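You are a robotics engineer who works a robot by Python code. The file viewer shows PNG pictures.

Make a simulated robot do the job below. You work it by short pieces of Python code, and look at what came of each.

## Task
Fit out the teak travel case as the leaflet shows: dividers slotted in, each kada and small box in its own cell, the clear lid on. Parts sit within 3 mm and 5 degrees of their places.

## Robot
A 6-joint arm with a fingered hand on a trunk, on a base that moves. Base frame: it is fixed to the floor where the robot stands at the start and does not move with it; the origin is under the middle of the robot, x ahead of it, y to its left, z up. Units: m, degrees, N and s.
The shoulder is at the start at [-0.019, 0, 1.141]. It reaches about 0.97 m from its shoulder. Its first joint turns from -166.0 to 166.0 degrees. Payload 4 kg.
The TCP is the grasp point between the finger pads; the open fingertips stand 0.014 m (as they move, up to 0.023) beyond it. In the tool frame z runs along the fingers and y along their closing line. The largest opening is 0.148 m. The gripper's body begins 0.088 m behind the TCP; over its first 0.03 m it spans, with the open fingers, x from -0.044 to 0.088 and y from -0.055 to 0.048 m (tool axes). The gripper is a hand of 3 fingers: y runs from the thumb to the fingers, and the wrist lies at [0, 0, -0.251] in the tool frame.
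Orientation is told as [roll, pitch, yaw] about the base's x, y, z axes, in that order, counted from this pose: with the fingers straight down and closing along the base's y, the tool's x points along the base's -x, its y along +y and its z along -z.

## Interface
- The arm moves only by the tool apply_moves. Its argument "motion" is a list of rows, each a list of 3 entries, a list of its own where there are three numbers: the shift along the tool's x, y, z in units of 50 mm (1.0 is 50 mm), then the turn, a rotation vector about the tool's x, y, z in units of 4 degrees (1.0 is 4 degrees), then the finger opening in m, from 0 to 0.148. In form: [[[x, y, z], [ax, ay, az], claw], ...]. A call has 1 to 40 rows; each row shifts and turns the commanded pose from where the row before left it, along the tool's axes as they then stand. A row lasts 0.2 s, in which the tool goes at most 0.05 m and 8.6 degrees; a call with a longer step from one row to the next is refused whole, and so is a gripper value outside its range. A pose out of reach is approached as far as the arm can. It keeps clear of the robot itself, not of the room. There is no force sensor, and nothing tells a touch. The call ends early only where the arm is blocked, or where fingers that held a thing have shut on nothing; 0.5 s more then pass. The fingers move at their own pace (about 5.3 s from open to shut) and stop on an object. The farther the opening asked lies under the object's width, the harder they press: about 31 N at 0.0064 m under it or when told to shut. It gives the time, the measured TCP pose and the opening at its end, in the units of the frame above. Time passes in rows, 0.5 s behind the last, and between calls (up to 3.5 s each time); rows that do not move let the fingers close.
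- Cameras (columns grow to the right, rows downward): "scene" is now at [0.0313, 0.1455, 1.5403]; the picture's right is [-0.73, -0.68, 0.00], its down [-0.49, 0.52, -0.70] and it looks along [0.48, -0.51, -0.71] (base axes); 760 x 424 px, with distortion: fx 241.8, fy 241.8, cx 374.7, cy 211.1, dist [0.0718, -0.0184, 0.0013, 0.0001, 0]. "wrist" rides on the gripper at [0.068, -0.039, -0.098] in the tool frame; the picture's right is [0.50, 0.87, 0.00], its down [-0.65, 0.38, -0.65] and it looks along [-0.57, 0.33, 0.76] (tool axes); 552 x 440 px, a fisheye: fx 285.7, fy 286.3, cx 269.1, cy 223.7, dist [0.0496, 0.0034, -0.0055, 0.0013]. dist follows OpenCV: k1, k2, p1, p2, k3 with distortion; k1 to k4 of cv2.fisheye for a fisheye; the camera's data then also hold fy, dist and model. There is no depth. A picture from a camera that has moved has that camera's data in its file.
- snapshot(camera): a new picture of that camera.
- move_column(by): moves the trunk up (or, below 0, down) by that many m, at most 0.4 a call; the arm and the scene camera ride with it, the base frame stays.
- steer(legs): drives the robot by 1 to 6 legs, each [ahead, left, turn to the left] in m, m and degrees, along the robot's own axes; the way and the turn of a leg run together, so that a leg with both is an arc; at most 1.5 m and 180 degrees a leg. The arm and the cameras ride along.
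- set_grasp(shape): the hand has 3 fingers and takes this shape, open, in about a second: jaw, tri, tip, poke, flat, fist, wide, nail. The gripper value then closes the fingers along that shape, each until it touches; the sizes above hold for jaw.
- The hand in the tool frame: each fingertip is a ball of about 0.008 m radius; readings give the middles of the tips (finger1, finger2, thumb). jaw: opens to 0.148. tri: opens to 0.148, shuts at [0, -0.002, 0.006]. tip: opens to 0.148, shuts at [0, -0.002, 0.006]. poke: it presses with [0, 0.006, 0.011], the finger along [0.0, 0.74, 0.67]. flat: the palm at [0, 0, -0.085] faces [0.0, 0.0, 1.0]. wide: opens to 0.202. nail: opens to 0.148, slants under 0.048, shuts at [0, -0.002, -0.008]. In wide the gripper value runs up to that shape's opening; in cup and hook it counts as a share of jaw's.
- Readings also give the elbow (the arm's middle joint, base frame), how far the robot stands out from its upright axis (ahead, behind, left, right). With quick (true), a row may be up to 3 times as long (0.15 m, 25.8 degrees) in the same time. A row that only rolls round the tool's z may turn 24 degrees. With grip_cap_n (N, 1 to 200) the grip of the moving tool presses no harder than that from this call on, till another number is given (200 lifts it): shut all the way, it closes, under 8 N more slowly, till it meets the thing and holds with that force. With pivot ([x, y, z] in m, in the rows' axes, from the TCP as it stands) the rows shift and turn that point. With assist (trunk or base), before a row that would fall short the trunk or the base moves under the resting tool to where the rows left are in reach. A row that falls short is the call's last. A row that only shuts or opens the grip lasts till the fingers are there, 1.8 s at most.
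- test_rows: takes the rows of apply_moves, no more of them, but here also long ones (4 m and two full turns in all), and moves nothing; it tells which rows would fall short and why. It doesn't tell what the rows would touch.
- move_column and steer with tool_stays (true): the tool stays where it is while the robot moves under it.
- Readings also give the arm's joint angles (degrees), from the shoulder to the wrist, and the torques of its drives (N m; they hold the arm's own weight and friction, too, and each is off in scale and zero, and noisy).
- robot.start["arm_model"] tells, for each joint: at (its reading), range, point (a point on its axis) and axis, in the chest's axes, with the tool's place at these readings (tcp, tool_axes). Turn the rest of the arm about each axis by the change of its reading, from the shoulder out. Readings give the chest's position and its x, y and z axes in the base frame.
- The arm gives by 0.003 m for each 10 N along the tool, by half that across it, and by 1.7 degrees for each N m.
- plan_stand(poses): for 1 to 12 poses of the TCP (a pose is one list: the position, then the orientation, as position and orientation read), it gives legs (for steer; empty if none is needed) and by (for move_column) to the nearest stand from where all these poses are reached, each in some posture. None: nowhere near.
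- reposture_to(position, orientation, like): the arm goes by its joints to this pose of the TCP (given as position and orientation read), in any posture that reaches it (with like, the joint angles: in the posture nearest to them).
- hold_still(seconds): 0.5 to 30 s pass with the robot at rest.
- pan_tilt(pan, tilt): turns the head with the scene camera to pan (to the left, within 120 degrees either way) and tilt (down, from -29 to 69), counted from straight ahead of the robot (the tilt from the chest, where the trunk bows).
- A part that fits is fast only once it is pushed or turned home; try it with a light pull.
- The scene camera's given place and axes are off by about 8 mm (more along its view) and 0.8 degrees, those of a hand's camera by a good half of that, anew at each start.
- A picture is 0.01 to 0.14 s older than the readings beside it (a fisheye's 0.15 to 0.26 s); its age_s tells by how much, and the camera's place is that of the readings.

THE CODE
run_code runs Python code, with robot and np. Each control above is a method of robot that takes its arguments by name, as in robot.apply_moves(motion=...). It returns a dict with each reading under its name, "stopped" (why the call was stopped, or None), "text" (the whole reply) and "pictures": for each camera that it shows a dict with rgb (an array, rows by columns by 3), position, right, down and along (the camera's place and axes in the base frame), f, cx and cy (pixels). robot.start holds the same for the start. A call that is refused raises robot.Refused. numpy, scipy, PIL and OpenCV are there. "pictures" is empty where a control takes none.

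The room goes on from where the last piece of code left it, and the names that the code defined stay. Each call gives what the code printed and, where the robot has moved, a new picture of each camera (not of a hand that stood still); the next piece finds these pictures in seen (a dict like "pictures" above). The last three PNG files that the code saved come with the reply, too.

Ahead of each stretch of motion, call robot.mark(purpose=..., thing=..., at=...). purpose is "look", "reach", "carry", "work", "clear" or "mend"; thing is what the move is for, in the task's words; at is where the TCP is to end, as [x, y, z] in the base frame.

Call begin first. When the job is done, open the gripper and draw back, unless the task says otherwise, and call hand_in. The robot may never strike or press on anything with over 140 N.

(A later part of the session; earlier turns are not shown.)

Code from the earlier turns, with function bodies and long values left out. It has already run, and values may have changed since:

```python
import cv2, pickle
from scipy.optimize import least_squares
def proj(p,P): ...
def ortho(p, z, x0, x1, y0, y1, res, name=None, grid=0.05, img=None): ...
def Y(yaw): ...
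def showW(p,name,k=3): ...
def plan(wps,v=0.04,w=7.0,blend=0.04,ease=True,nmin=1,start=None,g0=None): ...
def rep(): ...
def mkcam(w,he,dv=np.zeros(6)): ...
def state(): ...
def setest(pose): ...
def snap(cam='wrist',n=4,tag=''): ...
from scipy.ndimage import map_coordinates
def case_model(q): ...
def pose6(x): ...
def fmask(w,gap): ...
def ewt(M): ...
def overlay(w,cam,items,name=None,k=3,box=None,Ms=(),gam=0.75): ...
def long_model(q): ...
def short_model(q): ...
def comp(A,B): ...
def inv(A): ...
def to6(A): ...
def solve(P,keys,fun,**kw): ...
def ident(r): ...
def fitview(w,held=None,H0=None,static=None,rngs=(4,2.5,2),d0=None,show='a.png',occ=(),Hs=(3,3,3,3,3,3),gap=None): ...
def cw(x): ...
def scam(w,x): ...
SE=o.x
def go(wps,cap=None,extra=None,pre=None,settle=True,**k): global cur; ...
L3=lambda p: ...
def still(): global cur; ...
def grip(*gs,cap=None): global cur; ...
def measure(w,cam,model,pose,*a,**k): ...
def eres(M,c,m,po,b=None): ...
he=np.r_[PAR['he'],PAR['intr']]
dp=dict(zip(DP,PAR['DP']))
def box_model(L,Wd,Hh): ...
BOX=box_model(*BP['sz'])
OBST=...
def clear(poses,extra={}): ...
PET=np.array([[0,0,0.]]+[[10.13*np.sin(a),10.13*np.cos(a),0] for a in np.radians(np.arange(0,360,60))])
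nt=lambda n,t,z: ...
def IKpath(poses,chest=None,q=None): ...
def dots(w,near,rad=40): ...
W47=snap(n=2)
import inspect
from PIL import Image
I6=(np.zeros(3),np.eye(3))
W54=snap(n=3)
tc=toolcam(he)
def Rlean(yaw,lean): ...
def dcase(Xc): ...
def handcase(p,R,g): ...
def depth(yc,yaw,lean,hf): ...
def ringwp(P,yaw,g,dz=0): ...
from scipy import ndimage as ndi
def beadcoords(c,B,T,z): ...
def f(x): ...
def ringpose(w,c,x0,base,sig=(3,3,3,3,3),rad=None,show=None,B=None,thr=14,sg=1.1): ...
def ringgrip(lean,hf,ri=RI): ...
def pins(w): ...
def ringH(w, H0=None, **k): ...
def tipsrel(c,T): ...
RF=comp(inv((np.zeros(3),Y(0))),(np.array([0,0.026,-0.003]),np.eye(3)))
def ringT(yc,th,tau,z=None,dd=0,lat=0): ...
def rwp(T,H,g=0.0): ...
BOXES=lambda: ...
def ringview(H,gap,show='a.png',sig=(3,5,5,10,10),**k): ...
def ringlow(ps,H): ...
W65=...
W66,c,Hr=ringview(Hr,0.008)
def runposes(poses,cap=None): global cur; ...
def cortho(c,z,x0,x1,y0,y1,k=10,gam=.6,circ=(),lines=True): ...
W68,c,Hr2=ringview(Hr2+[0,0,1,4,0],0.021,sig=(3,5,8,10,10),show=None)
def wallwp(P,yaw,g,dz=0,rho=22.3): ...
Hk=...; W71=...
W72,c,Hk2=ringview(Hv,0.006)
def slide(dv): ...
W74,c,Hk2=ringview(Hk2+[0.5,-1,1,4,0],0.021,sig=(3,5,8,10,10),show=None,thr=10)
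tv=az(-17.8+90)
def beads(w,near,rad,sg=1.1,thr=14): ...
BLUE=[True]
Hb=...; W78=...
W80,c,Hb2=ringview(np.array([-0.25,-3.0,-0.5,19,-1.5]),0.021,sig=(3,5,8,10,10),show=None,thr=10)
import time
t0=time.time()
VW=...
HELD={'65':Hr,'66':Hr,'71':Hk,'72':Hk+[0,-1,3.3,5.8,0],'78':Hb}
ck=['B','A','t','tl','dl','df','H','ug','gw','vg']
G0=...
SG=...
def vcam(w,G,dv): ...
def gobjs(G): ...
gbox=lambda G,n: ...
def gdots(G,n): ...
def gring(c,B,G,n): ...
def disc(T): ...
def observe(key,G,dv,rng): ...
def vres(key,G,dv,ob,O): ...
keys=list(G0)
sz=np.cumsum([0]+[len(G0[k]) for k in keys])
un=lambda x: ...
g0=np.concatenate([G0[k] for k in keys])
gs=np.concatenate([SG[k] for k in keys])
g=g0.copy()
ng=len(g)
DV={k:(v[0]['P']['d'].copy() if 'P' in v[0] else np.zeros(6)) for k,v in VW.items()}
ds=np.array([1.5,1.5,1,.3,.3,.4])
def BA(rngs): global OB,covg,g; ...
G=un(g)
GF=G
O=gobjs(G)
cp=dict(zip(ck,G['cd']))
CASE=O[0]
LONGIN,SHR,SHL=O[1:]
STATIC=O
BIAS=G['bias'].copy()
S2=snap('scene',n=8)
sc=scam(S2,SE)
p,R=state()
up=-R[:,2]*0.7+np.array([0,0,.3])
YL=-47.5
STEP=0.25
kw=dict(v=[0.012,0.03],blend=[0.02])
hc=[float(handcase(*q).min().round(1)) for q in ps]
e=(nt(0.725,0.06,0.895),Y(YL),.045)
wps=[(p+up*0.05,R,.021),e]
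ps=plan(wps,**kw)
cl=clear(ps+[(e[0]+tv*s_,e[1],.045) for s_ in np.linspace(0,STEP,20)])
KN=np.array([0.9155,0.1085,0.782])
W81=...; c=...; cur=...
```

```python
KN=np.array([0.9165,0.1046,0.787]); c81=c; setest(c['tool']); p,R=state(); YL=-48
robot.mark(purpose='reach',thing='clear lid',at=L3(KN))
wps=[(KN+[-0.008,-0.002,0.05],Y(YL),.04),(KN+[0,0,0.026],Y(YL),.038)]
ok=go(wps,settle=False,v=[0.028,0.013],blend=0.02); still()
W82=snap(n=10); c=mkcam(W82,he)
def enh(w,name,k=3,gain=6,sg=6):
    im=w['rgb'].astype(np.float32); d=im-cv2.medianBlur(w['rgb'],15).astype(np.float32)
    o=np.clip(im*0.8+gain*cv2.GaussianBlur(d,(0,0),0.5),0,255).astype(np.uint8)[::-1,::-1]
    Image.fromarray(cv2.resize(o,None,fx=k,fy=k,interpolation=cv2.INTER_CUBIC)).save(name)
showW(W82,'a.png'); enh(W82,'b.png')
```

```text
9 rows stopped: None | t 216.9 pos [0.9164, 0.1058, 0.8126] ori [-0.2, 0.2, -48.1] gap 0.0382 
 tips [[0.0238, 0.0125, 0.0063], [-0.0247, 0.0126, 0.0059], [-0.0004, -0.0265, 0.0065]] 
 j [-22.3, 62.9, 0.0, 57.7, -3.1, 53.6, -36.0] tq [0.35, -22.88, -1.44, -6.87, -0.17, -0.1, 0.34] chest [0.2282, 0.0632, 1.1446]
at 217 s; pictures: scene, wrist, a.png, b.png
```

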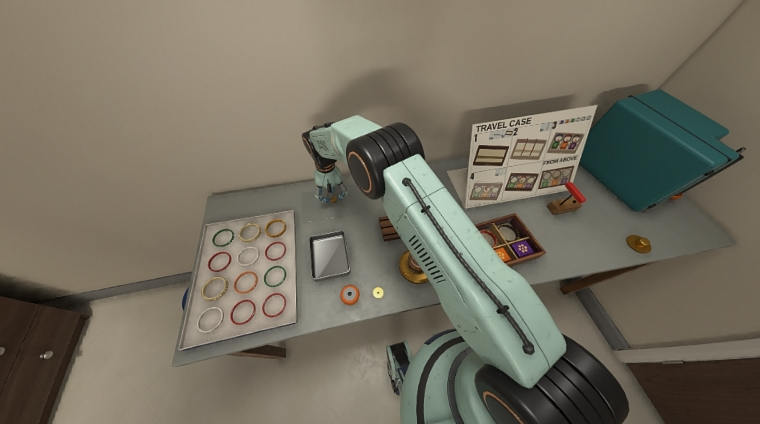

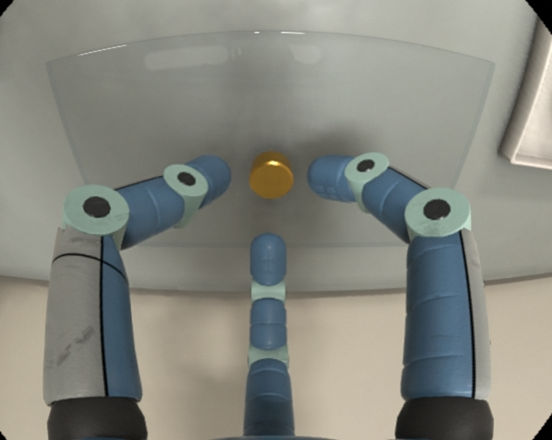

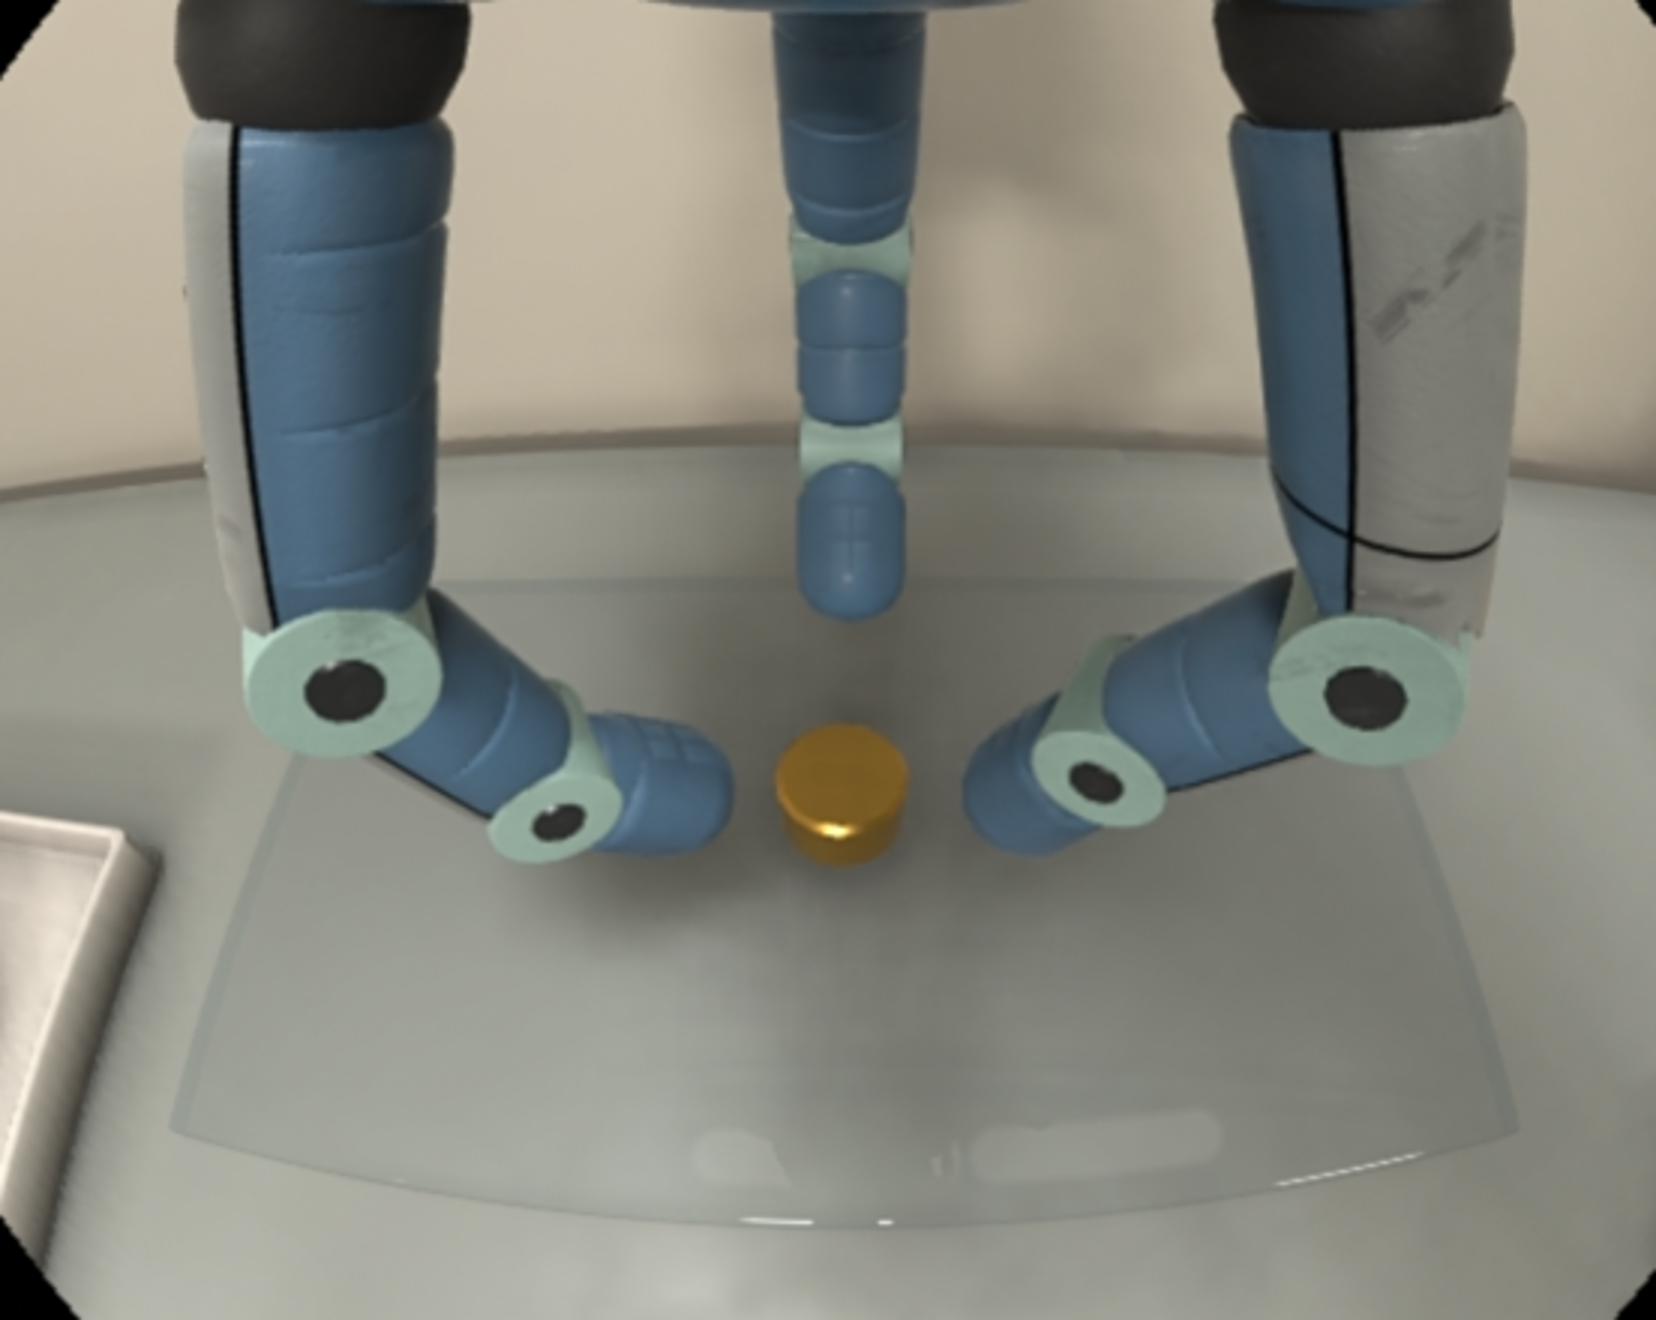

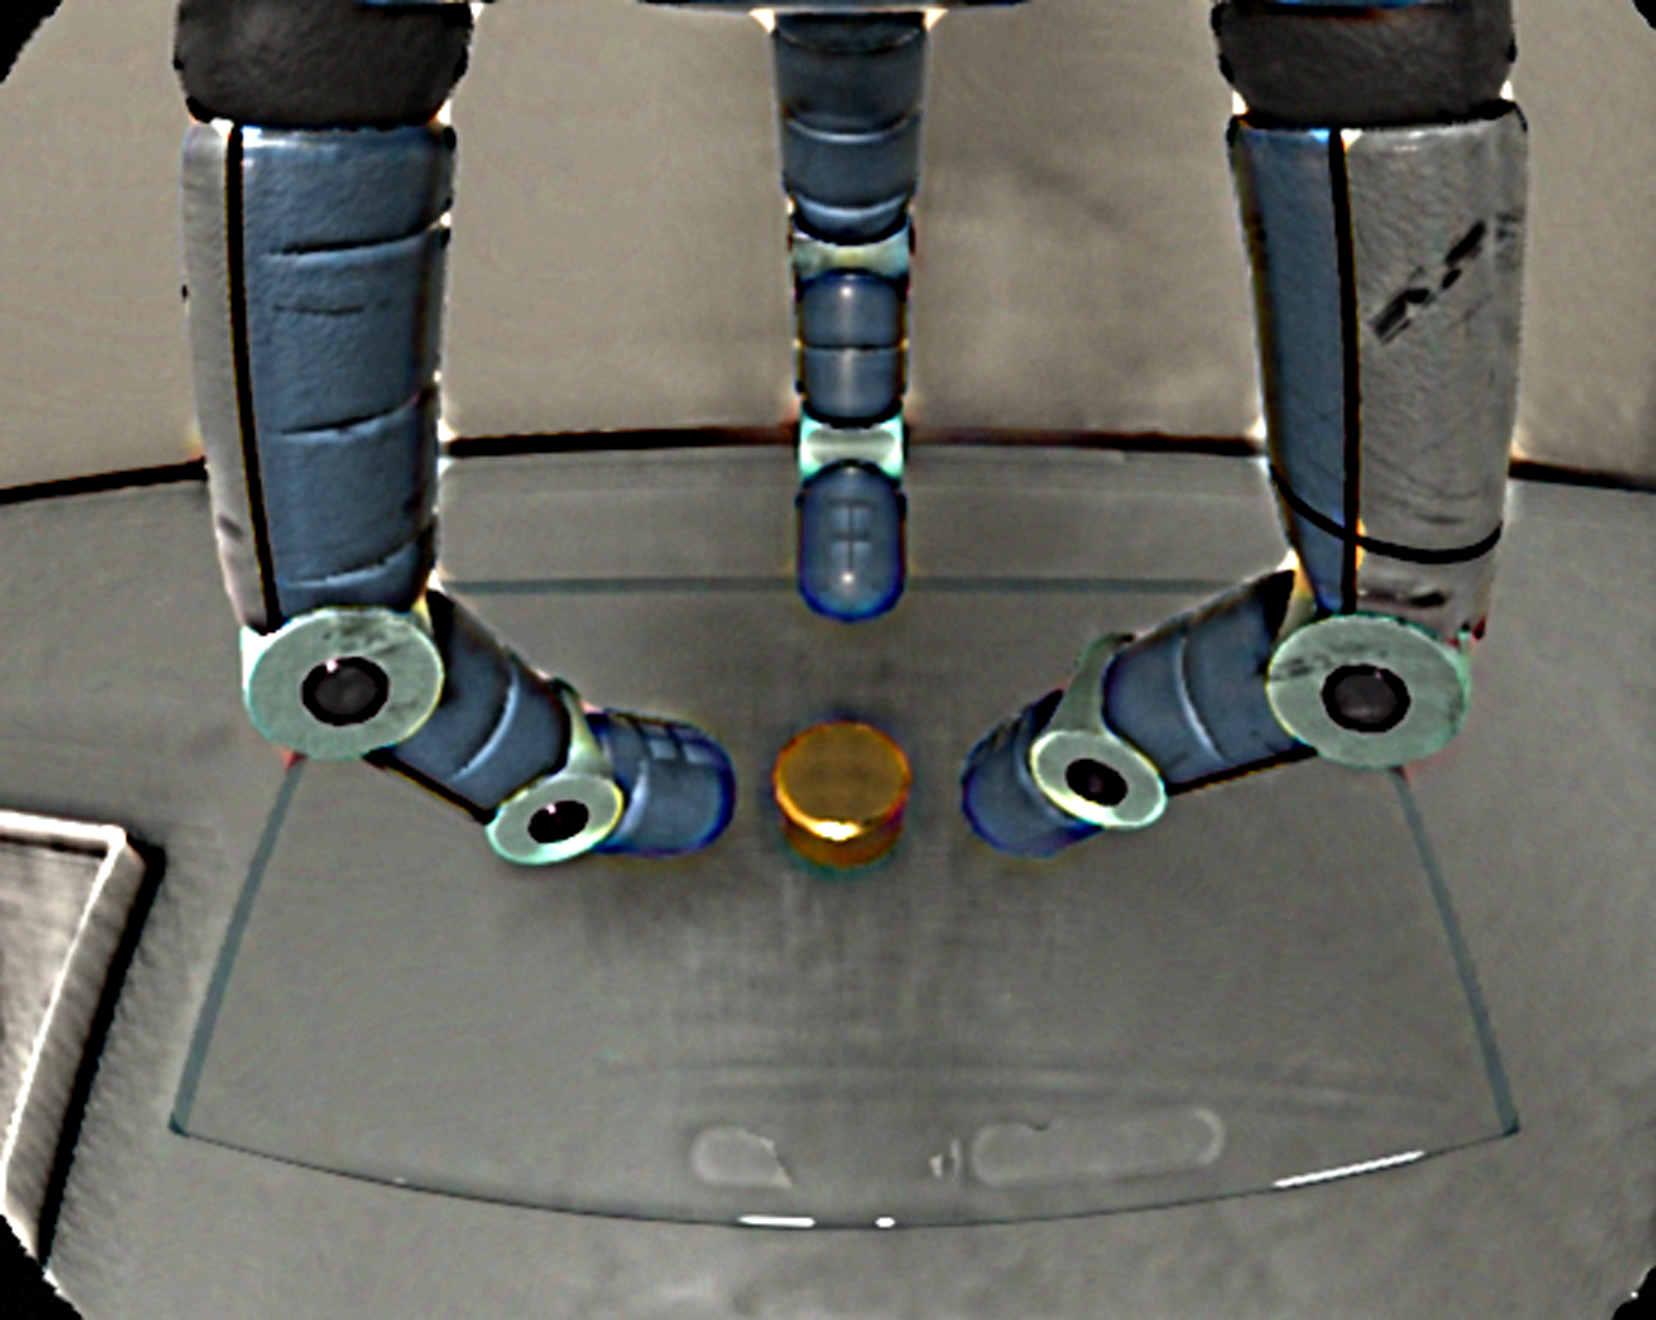

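```python
def lidedges(sz):
    a,b,t=sz[0]/2,sz[1]/2,sz[2]; E=[]
    for z in (0,-t):
        E+=[((a,-b,z),(a,b,z),(1,0)),((-a,-b,z),(-a,b,z),(-1,0)),((-a,b,z),(a,b,z),(0,1)),((-a,-b,z),(a,-b,z),(0,-1))]
    return E
def lidmeas(w,c,T,sz,rng,seg=10,minc=0.006,skip=None):
    if 'mask' not in w: w['mask']=fmask(w,cur['finger_gap'])
    im=w['rgb'].astype(np.float32); L=np.log(im[...,0]*.6+im[...,1]*.4+8); out=[]; E=lidedges(sz)
    o=(c['position']-T[0])@T[1]*1000; W=lambda X:X/1000@T[1].T+T[0]; s=np.arange(-rng-2,rng+2.01,.25)
    for i,(a,b,n) in enumerate(E):
        a,b,n=np.array(a),np.array(b),np.r_[n,0]; Ln=np.linalg.norm(b-a); N=int(Ln/seg)
        for k in range(N):
            t=(k+np.linspace(.1,.9,9))/N; X=a+t[:,None]*(b-a); uv=proj(c,W(X))
            if uv.min()<8 or uv[:,0].max()>543 or uv[:,1].max()>431: continue
            if skip and skip(i%4,X[4]): continue
            d=uv[-1]-uv[0]; nn=np.array([-d[1],d[0]])/np.linalg.norm(d)
            if (proj(c,W(X[4]+n))[0]-uv[4])@nn<0: nn=-nn
            other=X[4].copy(); other[2]=-sz[2]-other[2]; bw=(uv[4]-proj(c,W(other))[0])@nn   # >0: this edge is the outer one
            P=uv[:,None]+s[None,:,None]*nn
            if w['mask'][P[...,1].round().astype(int).clip(0,439),P[...,0].round().astype(int).clip(0,551)].any(): continue
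            pr=map_coordinates(L,[P[...,1],P[...,0]],order=3)
            if (pr.max(1)-np.maximum(pr[:,0],pr[:,-1])).max()>0.06: continue   # glint
            pr=np.median(pr,0)
            if abs(bw)<2.2:
                if i>=4: continue
                g_=ndi.gaussian_filter1d(pr,3.5,order=2)*16; off=bw/2; kind=1
            else: g_=ndi.gaussian_filter1d(pr,2.5,order=1)*4*np.sign(bw); off=0; kind=0
            j=8+g_[8:-8].argmax()
            if g_[j]<minc or j==8 or j==len(s)-9: continue
            x=s[j]+.25*(g_[j-1]-g_[j+1])/(2*(g_[j-1]-2*g_[j]+g_[j+1]))+off
            out.append([i,t[4],*(uv[4]+x*nn),*nn,g_[j],kind,np.sign(bw)*(1-kind)])
    return np.array(out)
def lidres(M,c,T,sz):
    E=lidedges(sz); A=np.array([e[0] for e in E])[M[:,0].astype(int)]; B=np.array([e[1] for e in E])[M[:,0].astype(int)]
    return ((proj(c,(A+M[:,1:2]*(B-A))/1000@T[1].T+T[0])-M[:,2:4])*M[:,4:6]).sum(1)
W81['mask']=fmask(W81,0.044)
P=dict(x=np.array([916.5,104.5,766,0,0,-18.]),sz=np.array([137.5,245.4,5.]),d1=np.zeros(6)); P0={k:v.copy() for k,v in P.items()}
for rng in (7,4,2,1.5):
    M1=lidmeas(W81,mkcam(W81,he,P['d1']),pose6(P['x']),P['sz'],rng); M2=lidmeas(W82,c,pose6(P['x']),P['sz'],rng)
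    f=lambda P:np.r_[ident(np.r_[(P['x']-P0['x'])/[5,5,2,.2,.2,3],(P['sz']-P0['sz'])/[1.5,1.5,2],P['d1']/[1.5,1.5,1,.15,.15,.2]]),lidres(M1,mkcam(W81,he,P['d1']),pose6(P['x']),P['sz'])/.3,lidres(M2,c,pose6(P['x']),P['sz'])/.25]
    P,S,cost=solve(P,list(P),f)
print({k:v.round(2) for k,v in P.items()},{k:v.round(2) for k,v in S.items()},len(M1),len(M2),np.median(abs(lidres(M2,c,pose6(P['x']),P['sz']))))
LP=P; LSZ=P['sz']
def knob_model(r,z0,z1): 
    t=np.linspace(0,2*np.pi,25); return [((r*np.cos(a),r*np.sin(a),z),(r*np.cos(b),r*np.sin(b),z),'k') for z in (z0,z1) for a,b in zip(t[:-1],t[1:])]
LIDM=lambda:([(a,b,'l') for a,b,n in lidedges(LSZ)]+knob_model(11,6,20),[])
overlay(W82,c,[(LIDM(),pose6(P['x']),(0,0,255))],'a.png',Ms=[M2],gam=1);
```

```text
{'x': array([918.06, 106.12, 763.44,   0.15,   0.  , -17.46]), 'sz': array([136.75, 245.47,   5.14]), 'd1': array([ 0.43,  0.39, -0.32,  0.11,  0.16,  0.22])} {'x': array([0.34, 0.18, 0.65, 0.09, 0.11, 0.03]), 'sz': array([0.65, 1.12, 0.08]), 'd1': array([0.63, 0.6 , 0.54, 0.12, 0.11, 0.1 ])} 56 64 0.06332416277124836
at 217 s; pictures: a.png
```

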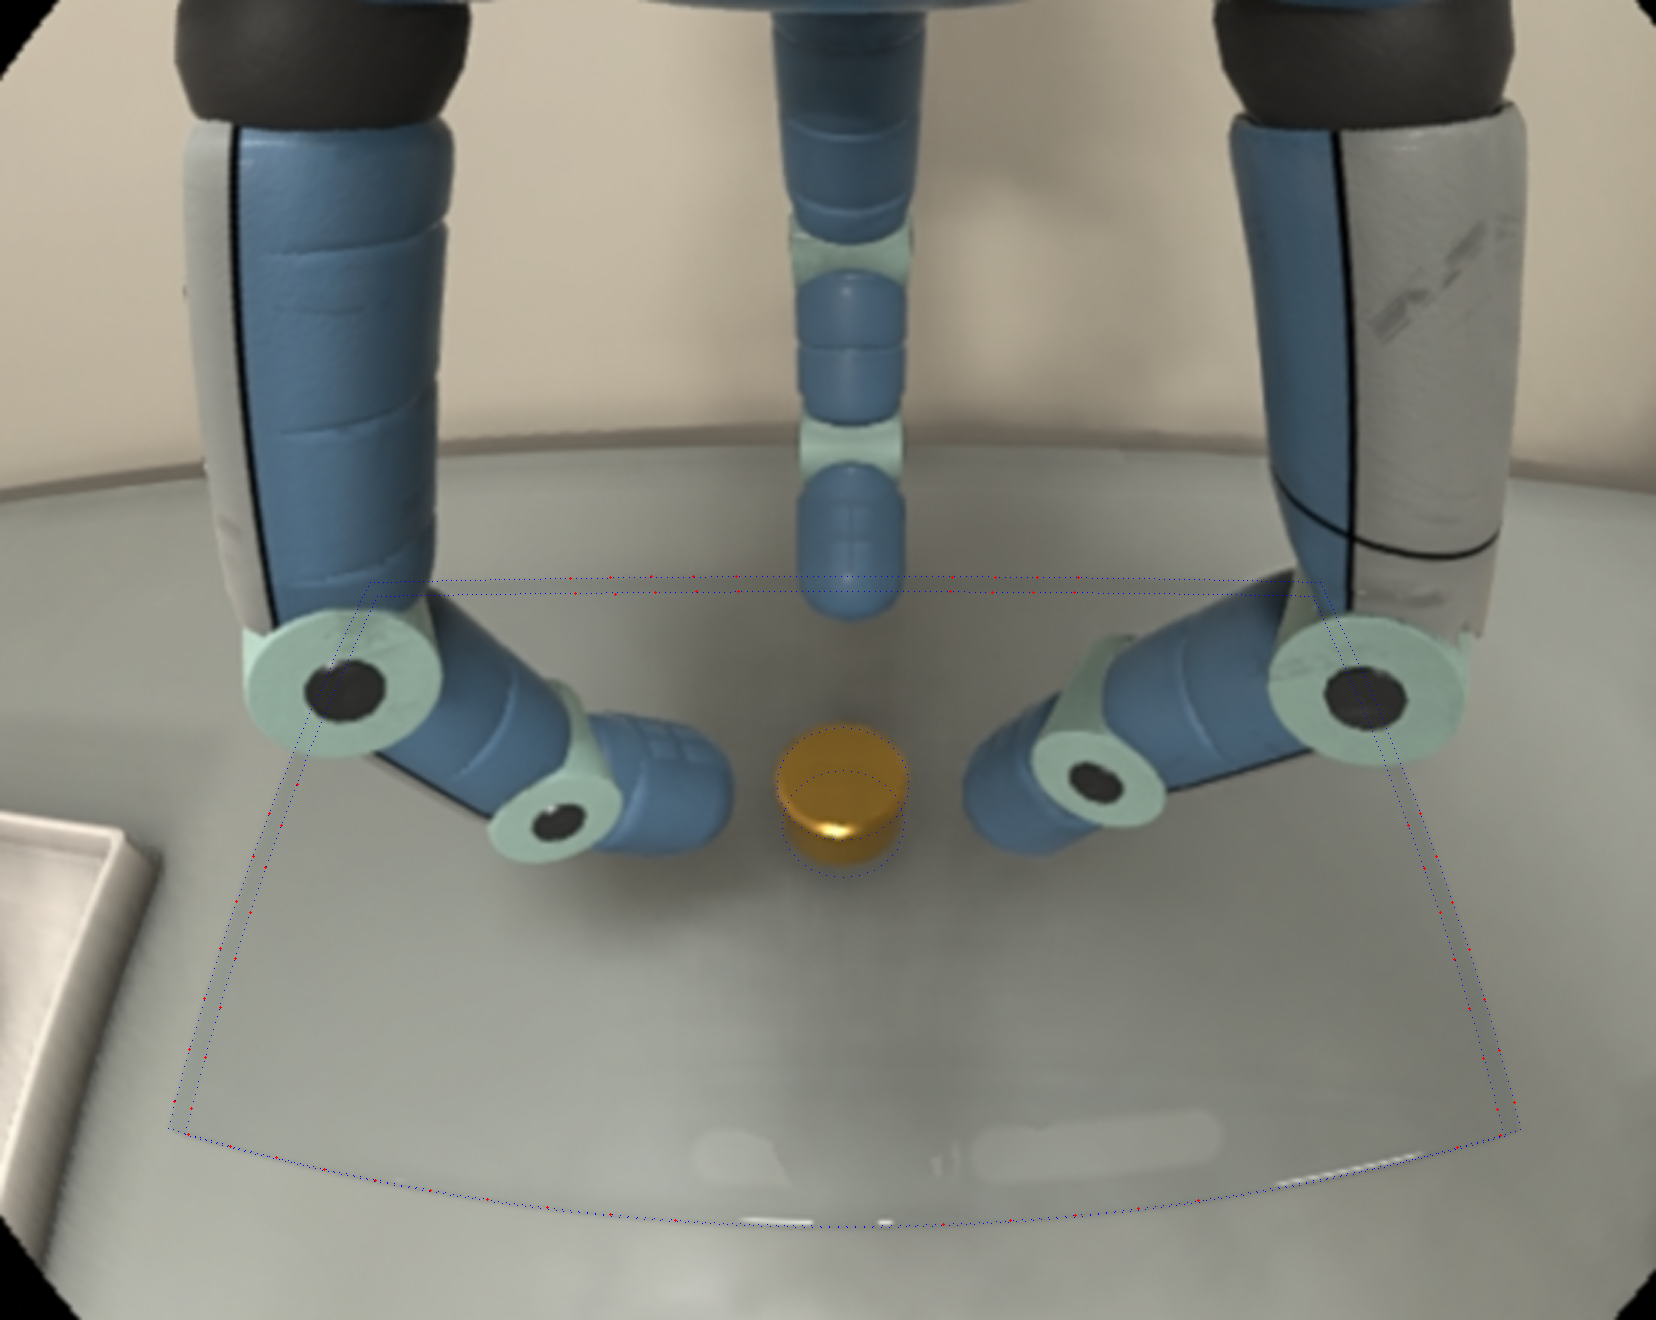

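```python
LSZ=np.array([135.6,243.4,5.0])
def lidpose(w,c,x0,base,sig,rngs=(5,3,1.5),show=None,**k):
    x0=np.array(x0,float); x=x0.copy()
    for rng in rngs:
        M=lidmeas(w,c,comp(base,pose6(x)),LSZ,rng,**k)
        o=least_squares(lambda x:np.r_[ident((x-x0)/np.array(sig)),lidres(M,c,comp(base,pose6(x)),LSZ)/.2],x,loss='soft_l1'); x=o.x
    print('lid n',np.bincount(M[:,0].astype(int),minlength=8),'mad',np.median(abs(o.fun[6:]*.2)).round(2),x.round(2),'+-',np.sqrt(np.diag(np.linalg.inv(o.jac.T@o.jac))).round(2))
    if show: overlay(w,c,[(LIDM(),comp(base,pose6(x)),(0,0,255))],show,Ms=[M],gam=1)
    return x,M
LIDM=lambda:([(a,b,'l') for a,b,n in lidedges(LSZ)]+knob_model(11,9,20),[])
xl,_=lidpose(W82,c,LP['x'],I6,(3,3,3,.2,.2,1))
pl=xl[:3]/1000+[0,0,0.0192]; YL=xl[5]-30
setest(c['tool']); robot.mark(purpose='reach',thing='clear lid',at=L3(pl))
ok=go([(pl,Y(YL),.031)],settle=False,v=0.008); still()
W83=snap(n=8); c=mkcam(W83,he)
xl2,_=lidpose(W83,c,xl,I6,(3,3,3,.2,.2,1),show='a.png'); print(tipsrel(c,pose6(xl2)),(c['tool'][0]*1000-xl2[:3]).round(1))
```

```text
lid n [ 9 17  7  7  9  0  8  7] mad 0.08 [917.43 106.2  764.58   0.21   0.03 -17.44] +- [0.05 0.14 0.04 0.08 0.04 0.02]
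6 rows stopped: None | t 218.8 pos [0.9163, 0.1065, 0.7834] ori [-0.1, -0.3, -47.4] gap 0.0315 
 tips [[0.0213, 0.0121, 0.0055], [-0.0206, 0.0121, 0.0059], [0.0005, -0.0241, 0.0053]] 
 j [-22.3, 66.1, 0.0, 56.2, -3.5, 51.5, -36.2] tq [-1.02, -23.01, -1.31, -6.93, -0.11, -0.18, 0.27] chest [0.2281, 0.0631, 1.1446]
lid n [10 20  7  6  9  0  7  7] mad 0.13 [916.28 107.03 764.03   0.01   0.   -17.41] +- [0.06 0.16 0.03 0.07 0.03 0.02]
[[24.0, 13.2], [24.1, 13.0], [24.3, 13.5]] [ 0.1 -0.4 18.8]
at 219 s; pictures: scene, wrist, a.png
```

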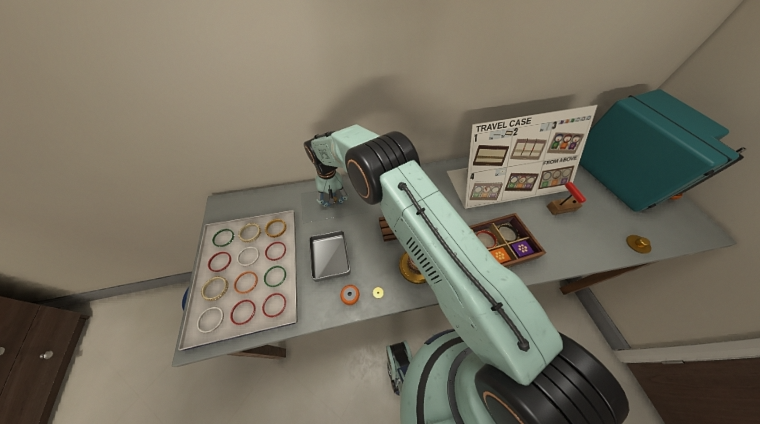

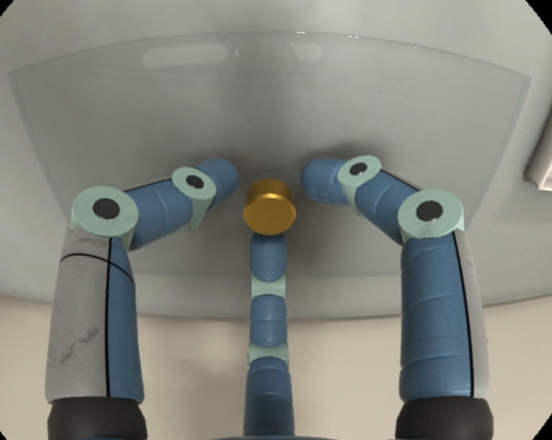

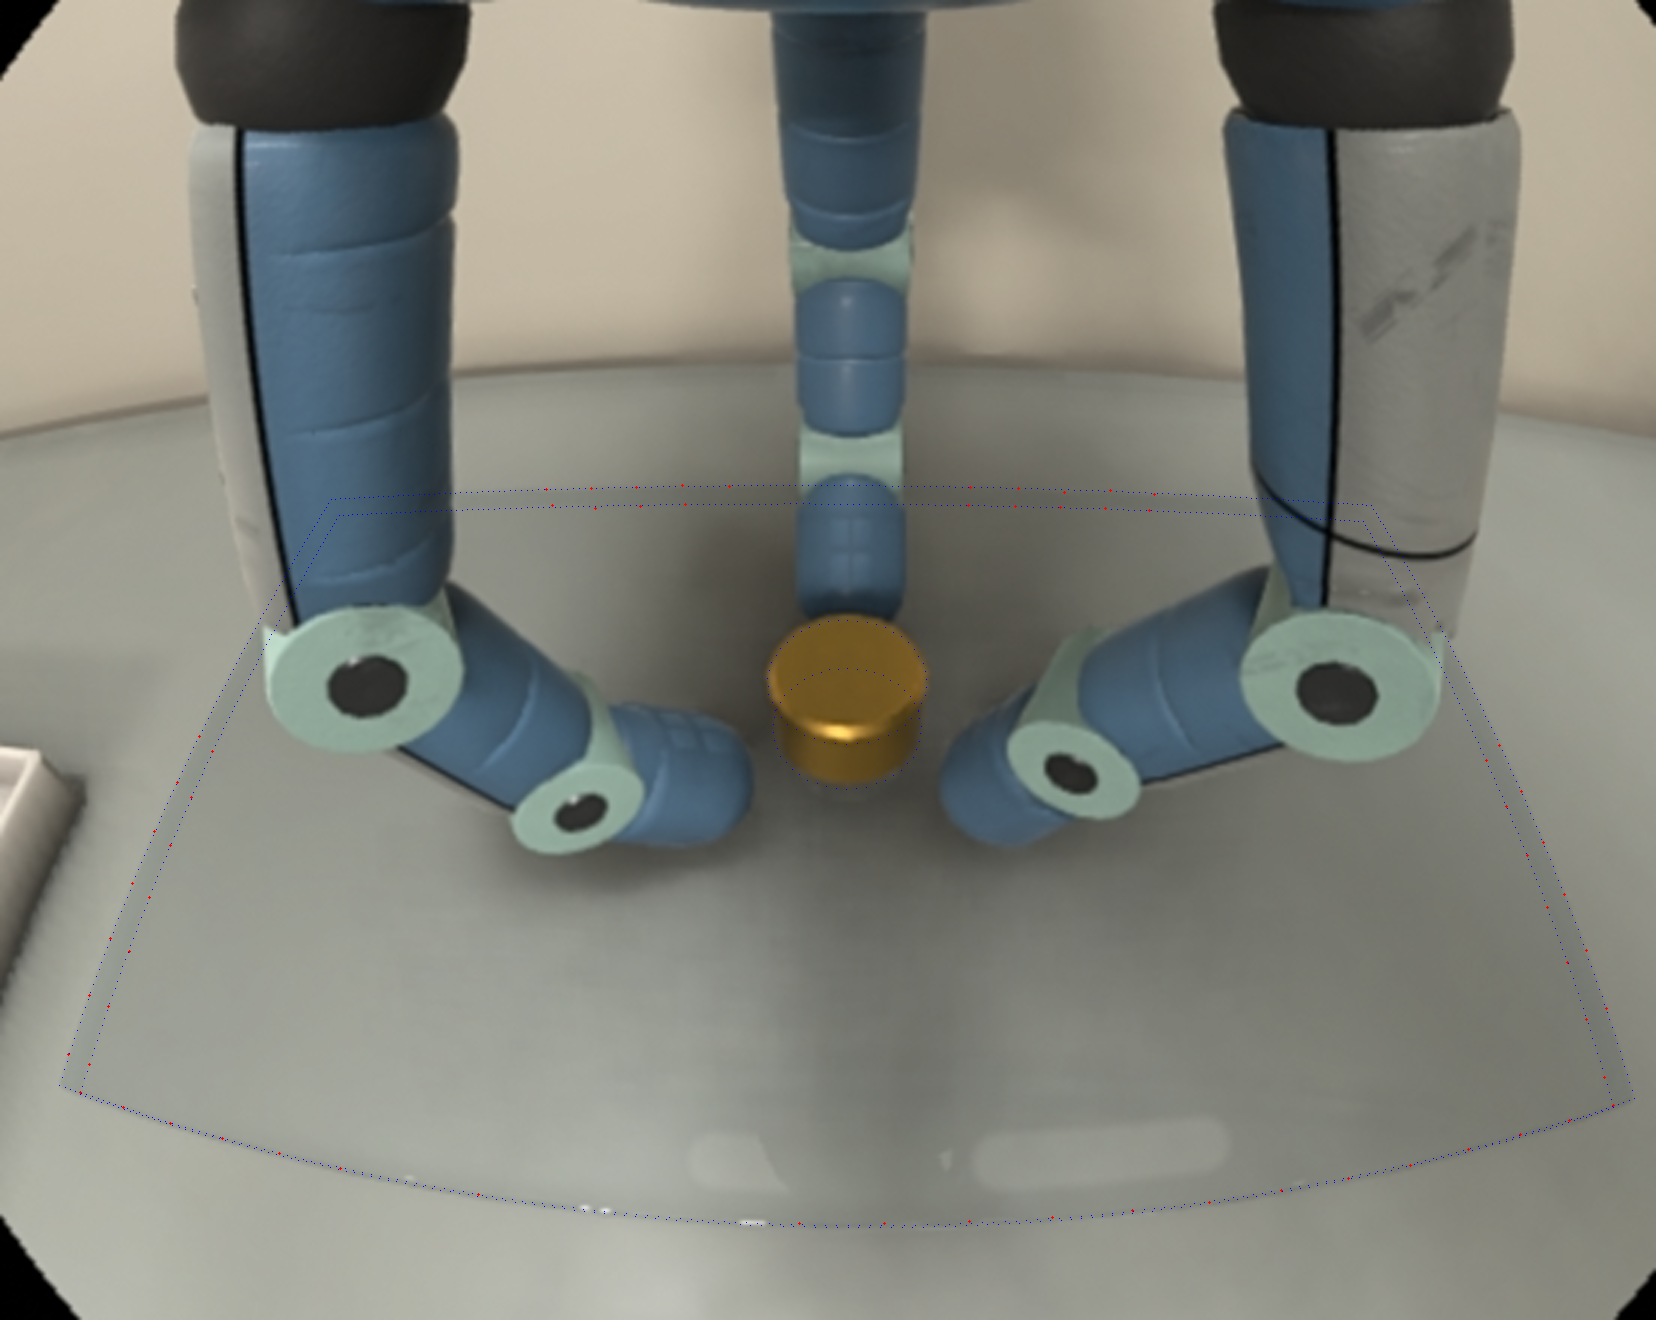

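```python
grip(0.012,0.012,cap=14)
W84=snap(n=6); c=mkcam(W84,he)
LF=comp(inv((np.zeros(3),Y(-30))),(np.array([0,0,-0.019]),np.eye(3)))
Hl,_=lidpose(W84,tc,[0,0,0,0,0,0],LF,(3,3,3,2,2,3),rngs=(9,5,3,1.5))
setest(c['tool']); p,R=state()
def lwp(T,H,g=.012): p,R=comp(comp(T,inv(pose6(H))),inv(LF)); return (p,R,g)
lidin=lambda z,x=0,y=0:comp(CASE[1],pose6([x,y,z,0,0,0]))
robot.mark(purpose='carry',thing='clear lid',at=L3(lwp(lidin(-1.5),Hl)[0]))
ok=go([(p+[-0.002,0.0005,0.024],R,.012)],settle=False,v=0.007); still()
W85=snap(n=8); c=mkcam(W85,he)
Hl,_=lidpose(W85,tc,Hl,LF,(3,3,3,3,3,3),rngs=(9,5,3,1.5),show='a.png'); print(tipsrel(c,comp(comp(c['tool'],LF),pose6(Hl))))
```

```text
stopped: None | t 220.5 pos [0.9163, 0.1067, 0.7831] ori [0.0, -0.3, -47.4] gap 0.0192 
 tips [[0.0142, 0.0074, 0.0056], [-0.0141, 0.0072, 0.0062], [-0.0005, -0.0168, 0.0047]] 
 j [-22.3, 66.1, 0.0, 56.2, -3.5, 51.4, -36.2] tq [-0.73, -23.06, -1.43, -7.2, -0.2, 0.04, 0.28] chest [0.2282, 0.0631, 1.1445]
lid n [ 8 18  8  7  7  0  8  8] mad 0.09 [-0.57 -1.01  0.77  0.4   0.22  0.05] +- [0.03 0.17 0.03 0.07 0.03 0.02]
6 rows stopped: None | t 222.0 pos [0.9159, 0.107, 0.8072] ori [-0.1, -0.3, -47.4] gap 0.0191 
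 tips [[0.0142, 0.0074, 0.0056], [-0.0139, 0.0076, 0.0056], [-0.0005, -0.0168, 0.0047]] 
 j [-22.5, 63.1, 0.0, 58.3, -3.5, 52.4, -36.0] tq [-0.64, -23.4, -0.91, -8.26, -0.1, 0.04, 0.28] chest [0.2283, 0.0631, 1.1446]
lid n [ 8 19  4  7  0  0  2  0] mad 0.18 [-0.57 -0.35  1.18 -0.17  0.55 -0.5 ] +- [0.02 0.24 0.05 0.1  0.05 0.02]
[[16.0, 12.2], [16.3, 12.4], [16.3, 13.0]]
at 223 s; pictures: scene, wrist, a.png
```

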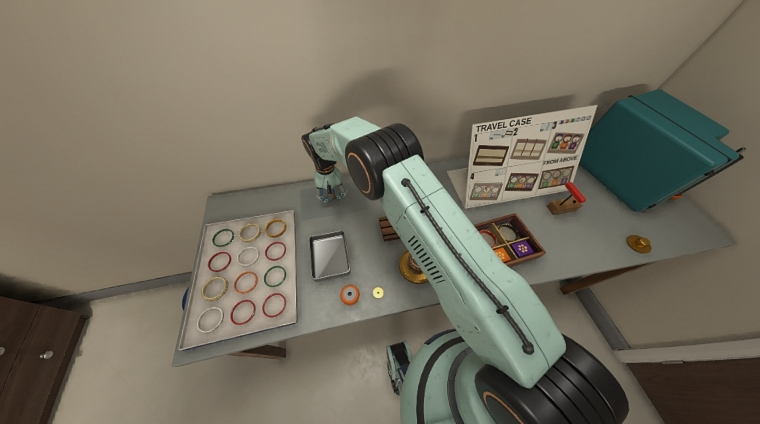

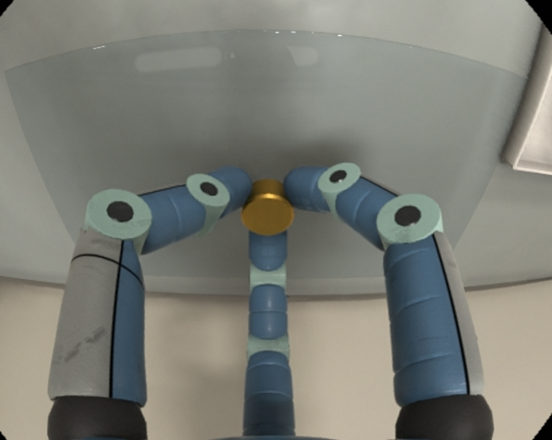

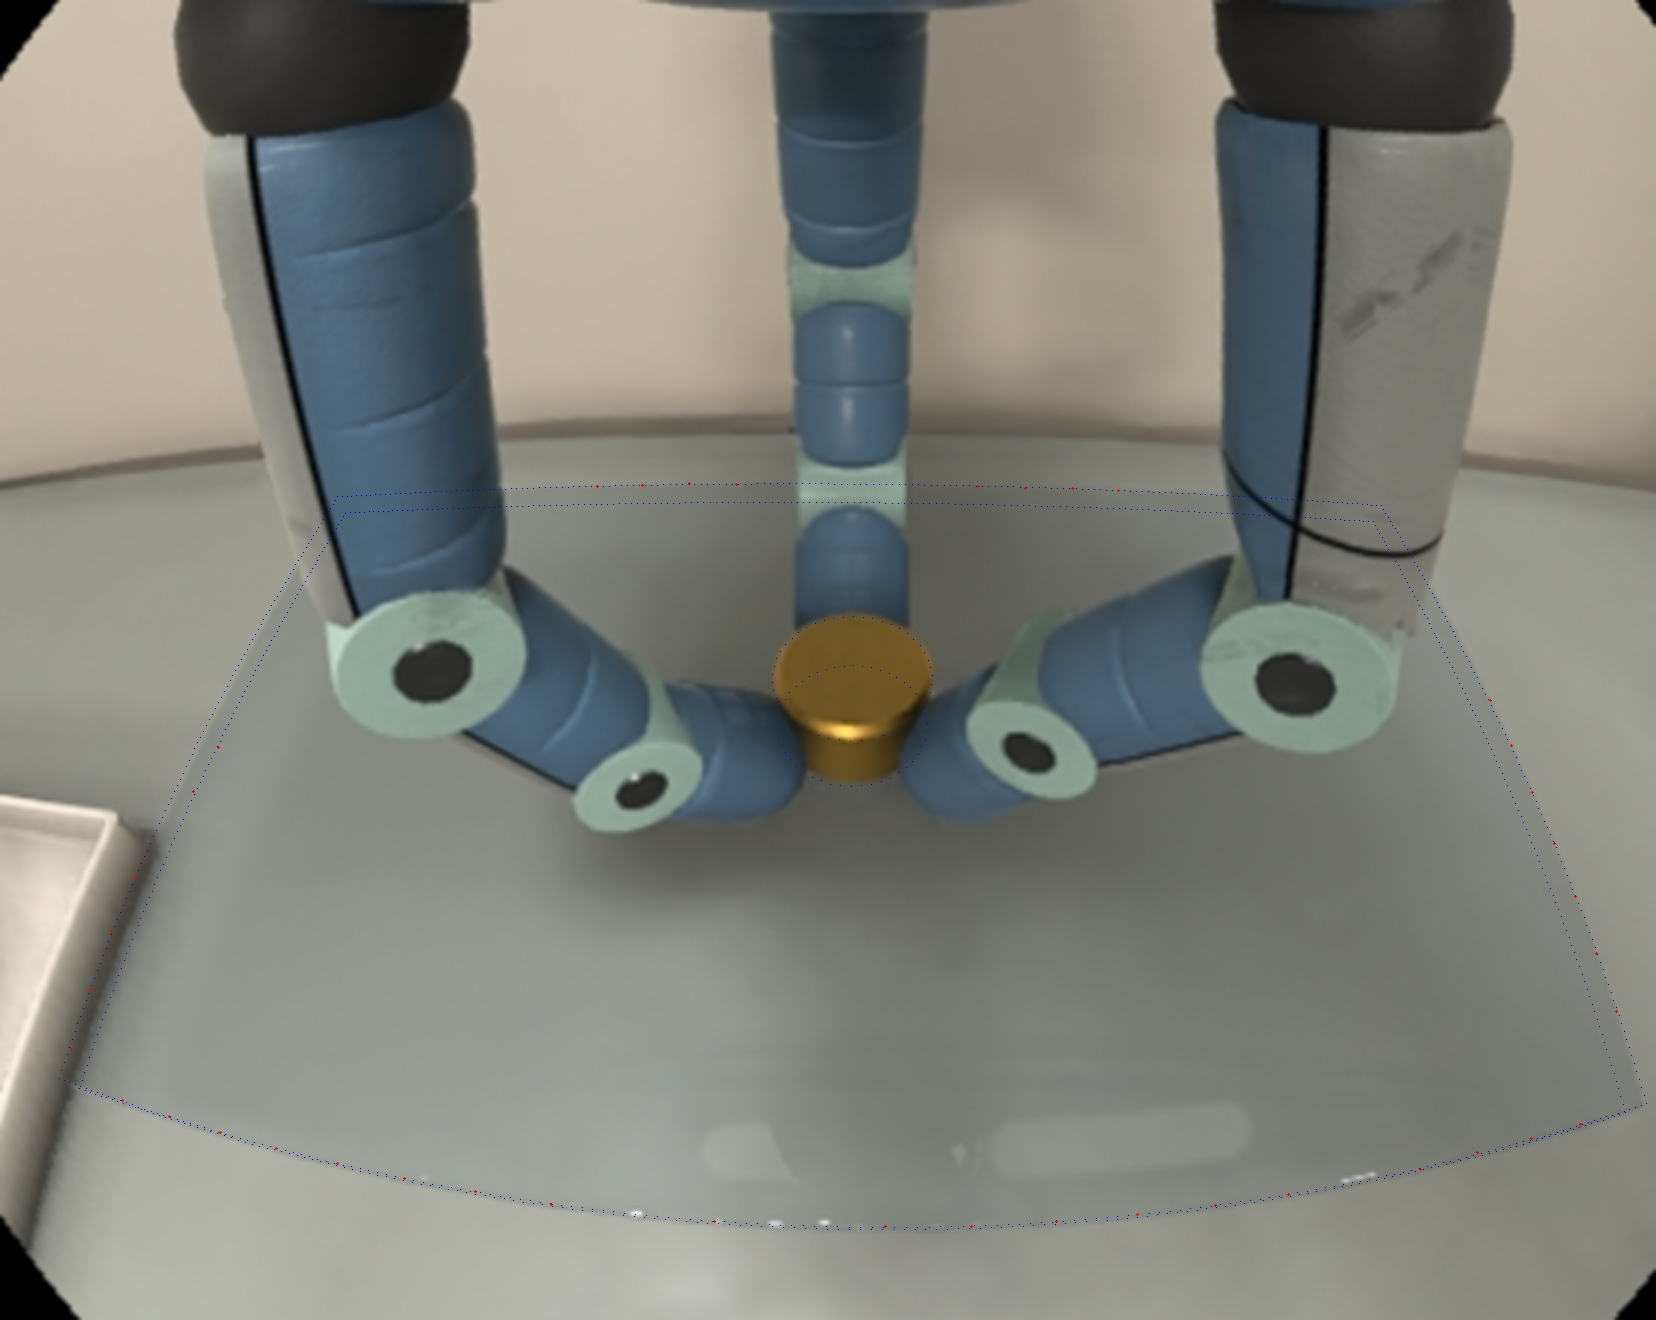

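```python
src=inspect.getsource(lidmeas).replace("skip=None):","skip=None,air=False):").replace("if abs(bw)<2.2:","if air:\n                if bw<0: continue\n                g_=ndi.gaussian_filter1d(pr,2.5,order=1)*4; off=0; kind=0\n            elif abs(bw)<2.2:")
exec(src)
Hl,_=lidpose(W85,tc,Hl,LF,(1,1,1,2,2,2),rngs=(3,1.5),air=True)
setest(c['tool']); p,R=state()
def lidclear(ps,H):
    Gd=np.array([[x,y,-5] for x in np.linspace(-68,68,12) for y in np.linspace(-122,122,20)])/1000; out={}
    for i,(p,R,g) in enumerate(ps):
        T=comp(comp((p,R),LF),pose6(H)); X=Gd@T[1].T+T[0]
        for k,f in {**OBST,'case':lambda X:dcase((X-CASE[1][0])@CASE[1][1]*1000)/1000}.items():
            d=f(X).min()
            if k not in out or d<out[k][0]: out[k]=(round(float(d),4),i)
    return {k:v for k,v in out.items() if v[0]<.06}
e=lwp(lidin(15),Hl); m=lwp(lidin(38),Hl)
wps=[(nt(0.80,0.37,0.862),R,.012),(nt(0.69,0.32,0.875),R,.012),(nt(0.678,-0.045,0.875),R,.012),m,e]
kw=dict(v=[0.018,0.026,0.028,0.022,0.008],blend=[0.03,0.06,0.05,0.015])
ps=plan(wps,**kw); print(len(ps),clear(ps),lidclear(ps,Hl)); print(IKpath(ps+[lwp(lidin(-1.5),Hl)])[::-3][::-1])
```

```text
lid n [ 8  0  8  7  0 20  0  0] mad 0.13 [-0.84 -0.46  1.12 -0.22  0.35 -0.5 ] +- [0.02 0.24 0.06 0.1  0.06 0.02]
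32 {'sign': (0.0118, 'cam', 14)} {'candle': (0.0517, 13), 'leaf': (0.0152, 19), 'stand': (0.04, 19), 'rack': (0.0439, 1), 'case': (0.0101, 31)}
[[ -23.   57.   67.   -4.   50.  -35.]
 [ -23.   46.   84.   -4.   44.  -34.]
 [ -22.   37.  102.   -5.   34.  -35.]
 [ -14.   33.  111.   -4.   29.  -44.]
 [  -4.   31.  114.   -1.   28.  -56.]
 [   7.   31.  114.    1.   28.  -69.]
 [  17.   33.  111.    4.   29.  -81.]
 [  25.   32.  115.    7.   27.  -94.]
 [  33.   30.  122.   10.   23. -108.]
 [  37.   32.  124.   14.   19. -116.]
 [  36.   36.  124.   16.   16. -119.]]
at 223 s; pictures: none, as the robot has not moved
```

```python
m=lwp(lidin(42),Hl)
wps=[(nt(0.80,0.37,0.868),R,.012),(nt(0.69,0.31,0.905),R,.012),(nt(0.668,-0.01,0.905),R,.012),m,e]
ps=plan(wps,**kw); cl=clear(ps); lc=lidclear(ps,Hl); print(len(ps),cl,lc)
if all(v[0]>.025 for v in cl.values()) and all(v[0]>.022 for k,v in lc.items() if k!='case'):
    ok=go(wps,settle=False,**kw); still()
    W86=snap(n=10)
    OCC=BOXES()+sum([disc(comp(CASE[1],pose6([GF[n][0],GF[n][1],-26,0,0,0]))) for n in 'rkb'],[])
    c,P=fitview(W86,static=STATIC,occ=OCC,rngs=(7,4,2.5,1.5),show=None,gap=0.017)
    T=comp(comp(c['tool'],LF),pose6(Hl)); print('lid in case',to6(comp(inv(CASE[1]),T)).round(2))
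    overlay(W86,c,[(*CASE,(0,255,0)),(LIDM(),T,(0,0,255))],'a.png'); showW(W86,'b.png')
```

```text
33 {'sign': (0.0336, 'cam', 14)} {'candle': (0.0551, 13), 'leaf': (0.0393, 19), 'stand': (0.0239, 21), 'sign': (0.0376, 19), 'rack': (0.0447, 1), 'case': (0.0101, 32)}
33 rows stopped: None | t 229.5 pos [0.4903, -0.2769, 0.842] ori [0.5, -0.2, -41.0] gap 0.0186 
 tips [[0.0144, 0.0072, 0.0063], [-0.0132, 0.0079, 0.0057], [-0.0005, -0.0168, 0.0047]] 
 j [36.8, 33.3, 0.0, 123.6, 14.6, 18.2, -117.5] tq [2.09, -15.75, -1.22, -4.65, -0.11, 0.06, 0.28] chest [0.2282, 0.063, 1.1446]
d [-0.33 -0.48  0.54 -0.04 -0.19  0.02] +- [0.04 0.05 0.04 0.03 0.04 0.02] n [903, 245, 82, 88] mad [0.16, 0.14, 0.08, 0.11]
lid in case [ 0.41 -1.91 15.34  0.15 -0.25 -0.15]
at 230 s; pictures: scene, wrist, a.png, b.png
```

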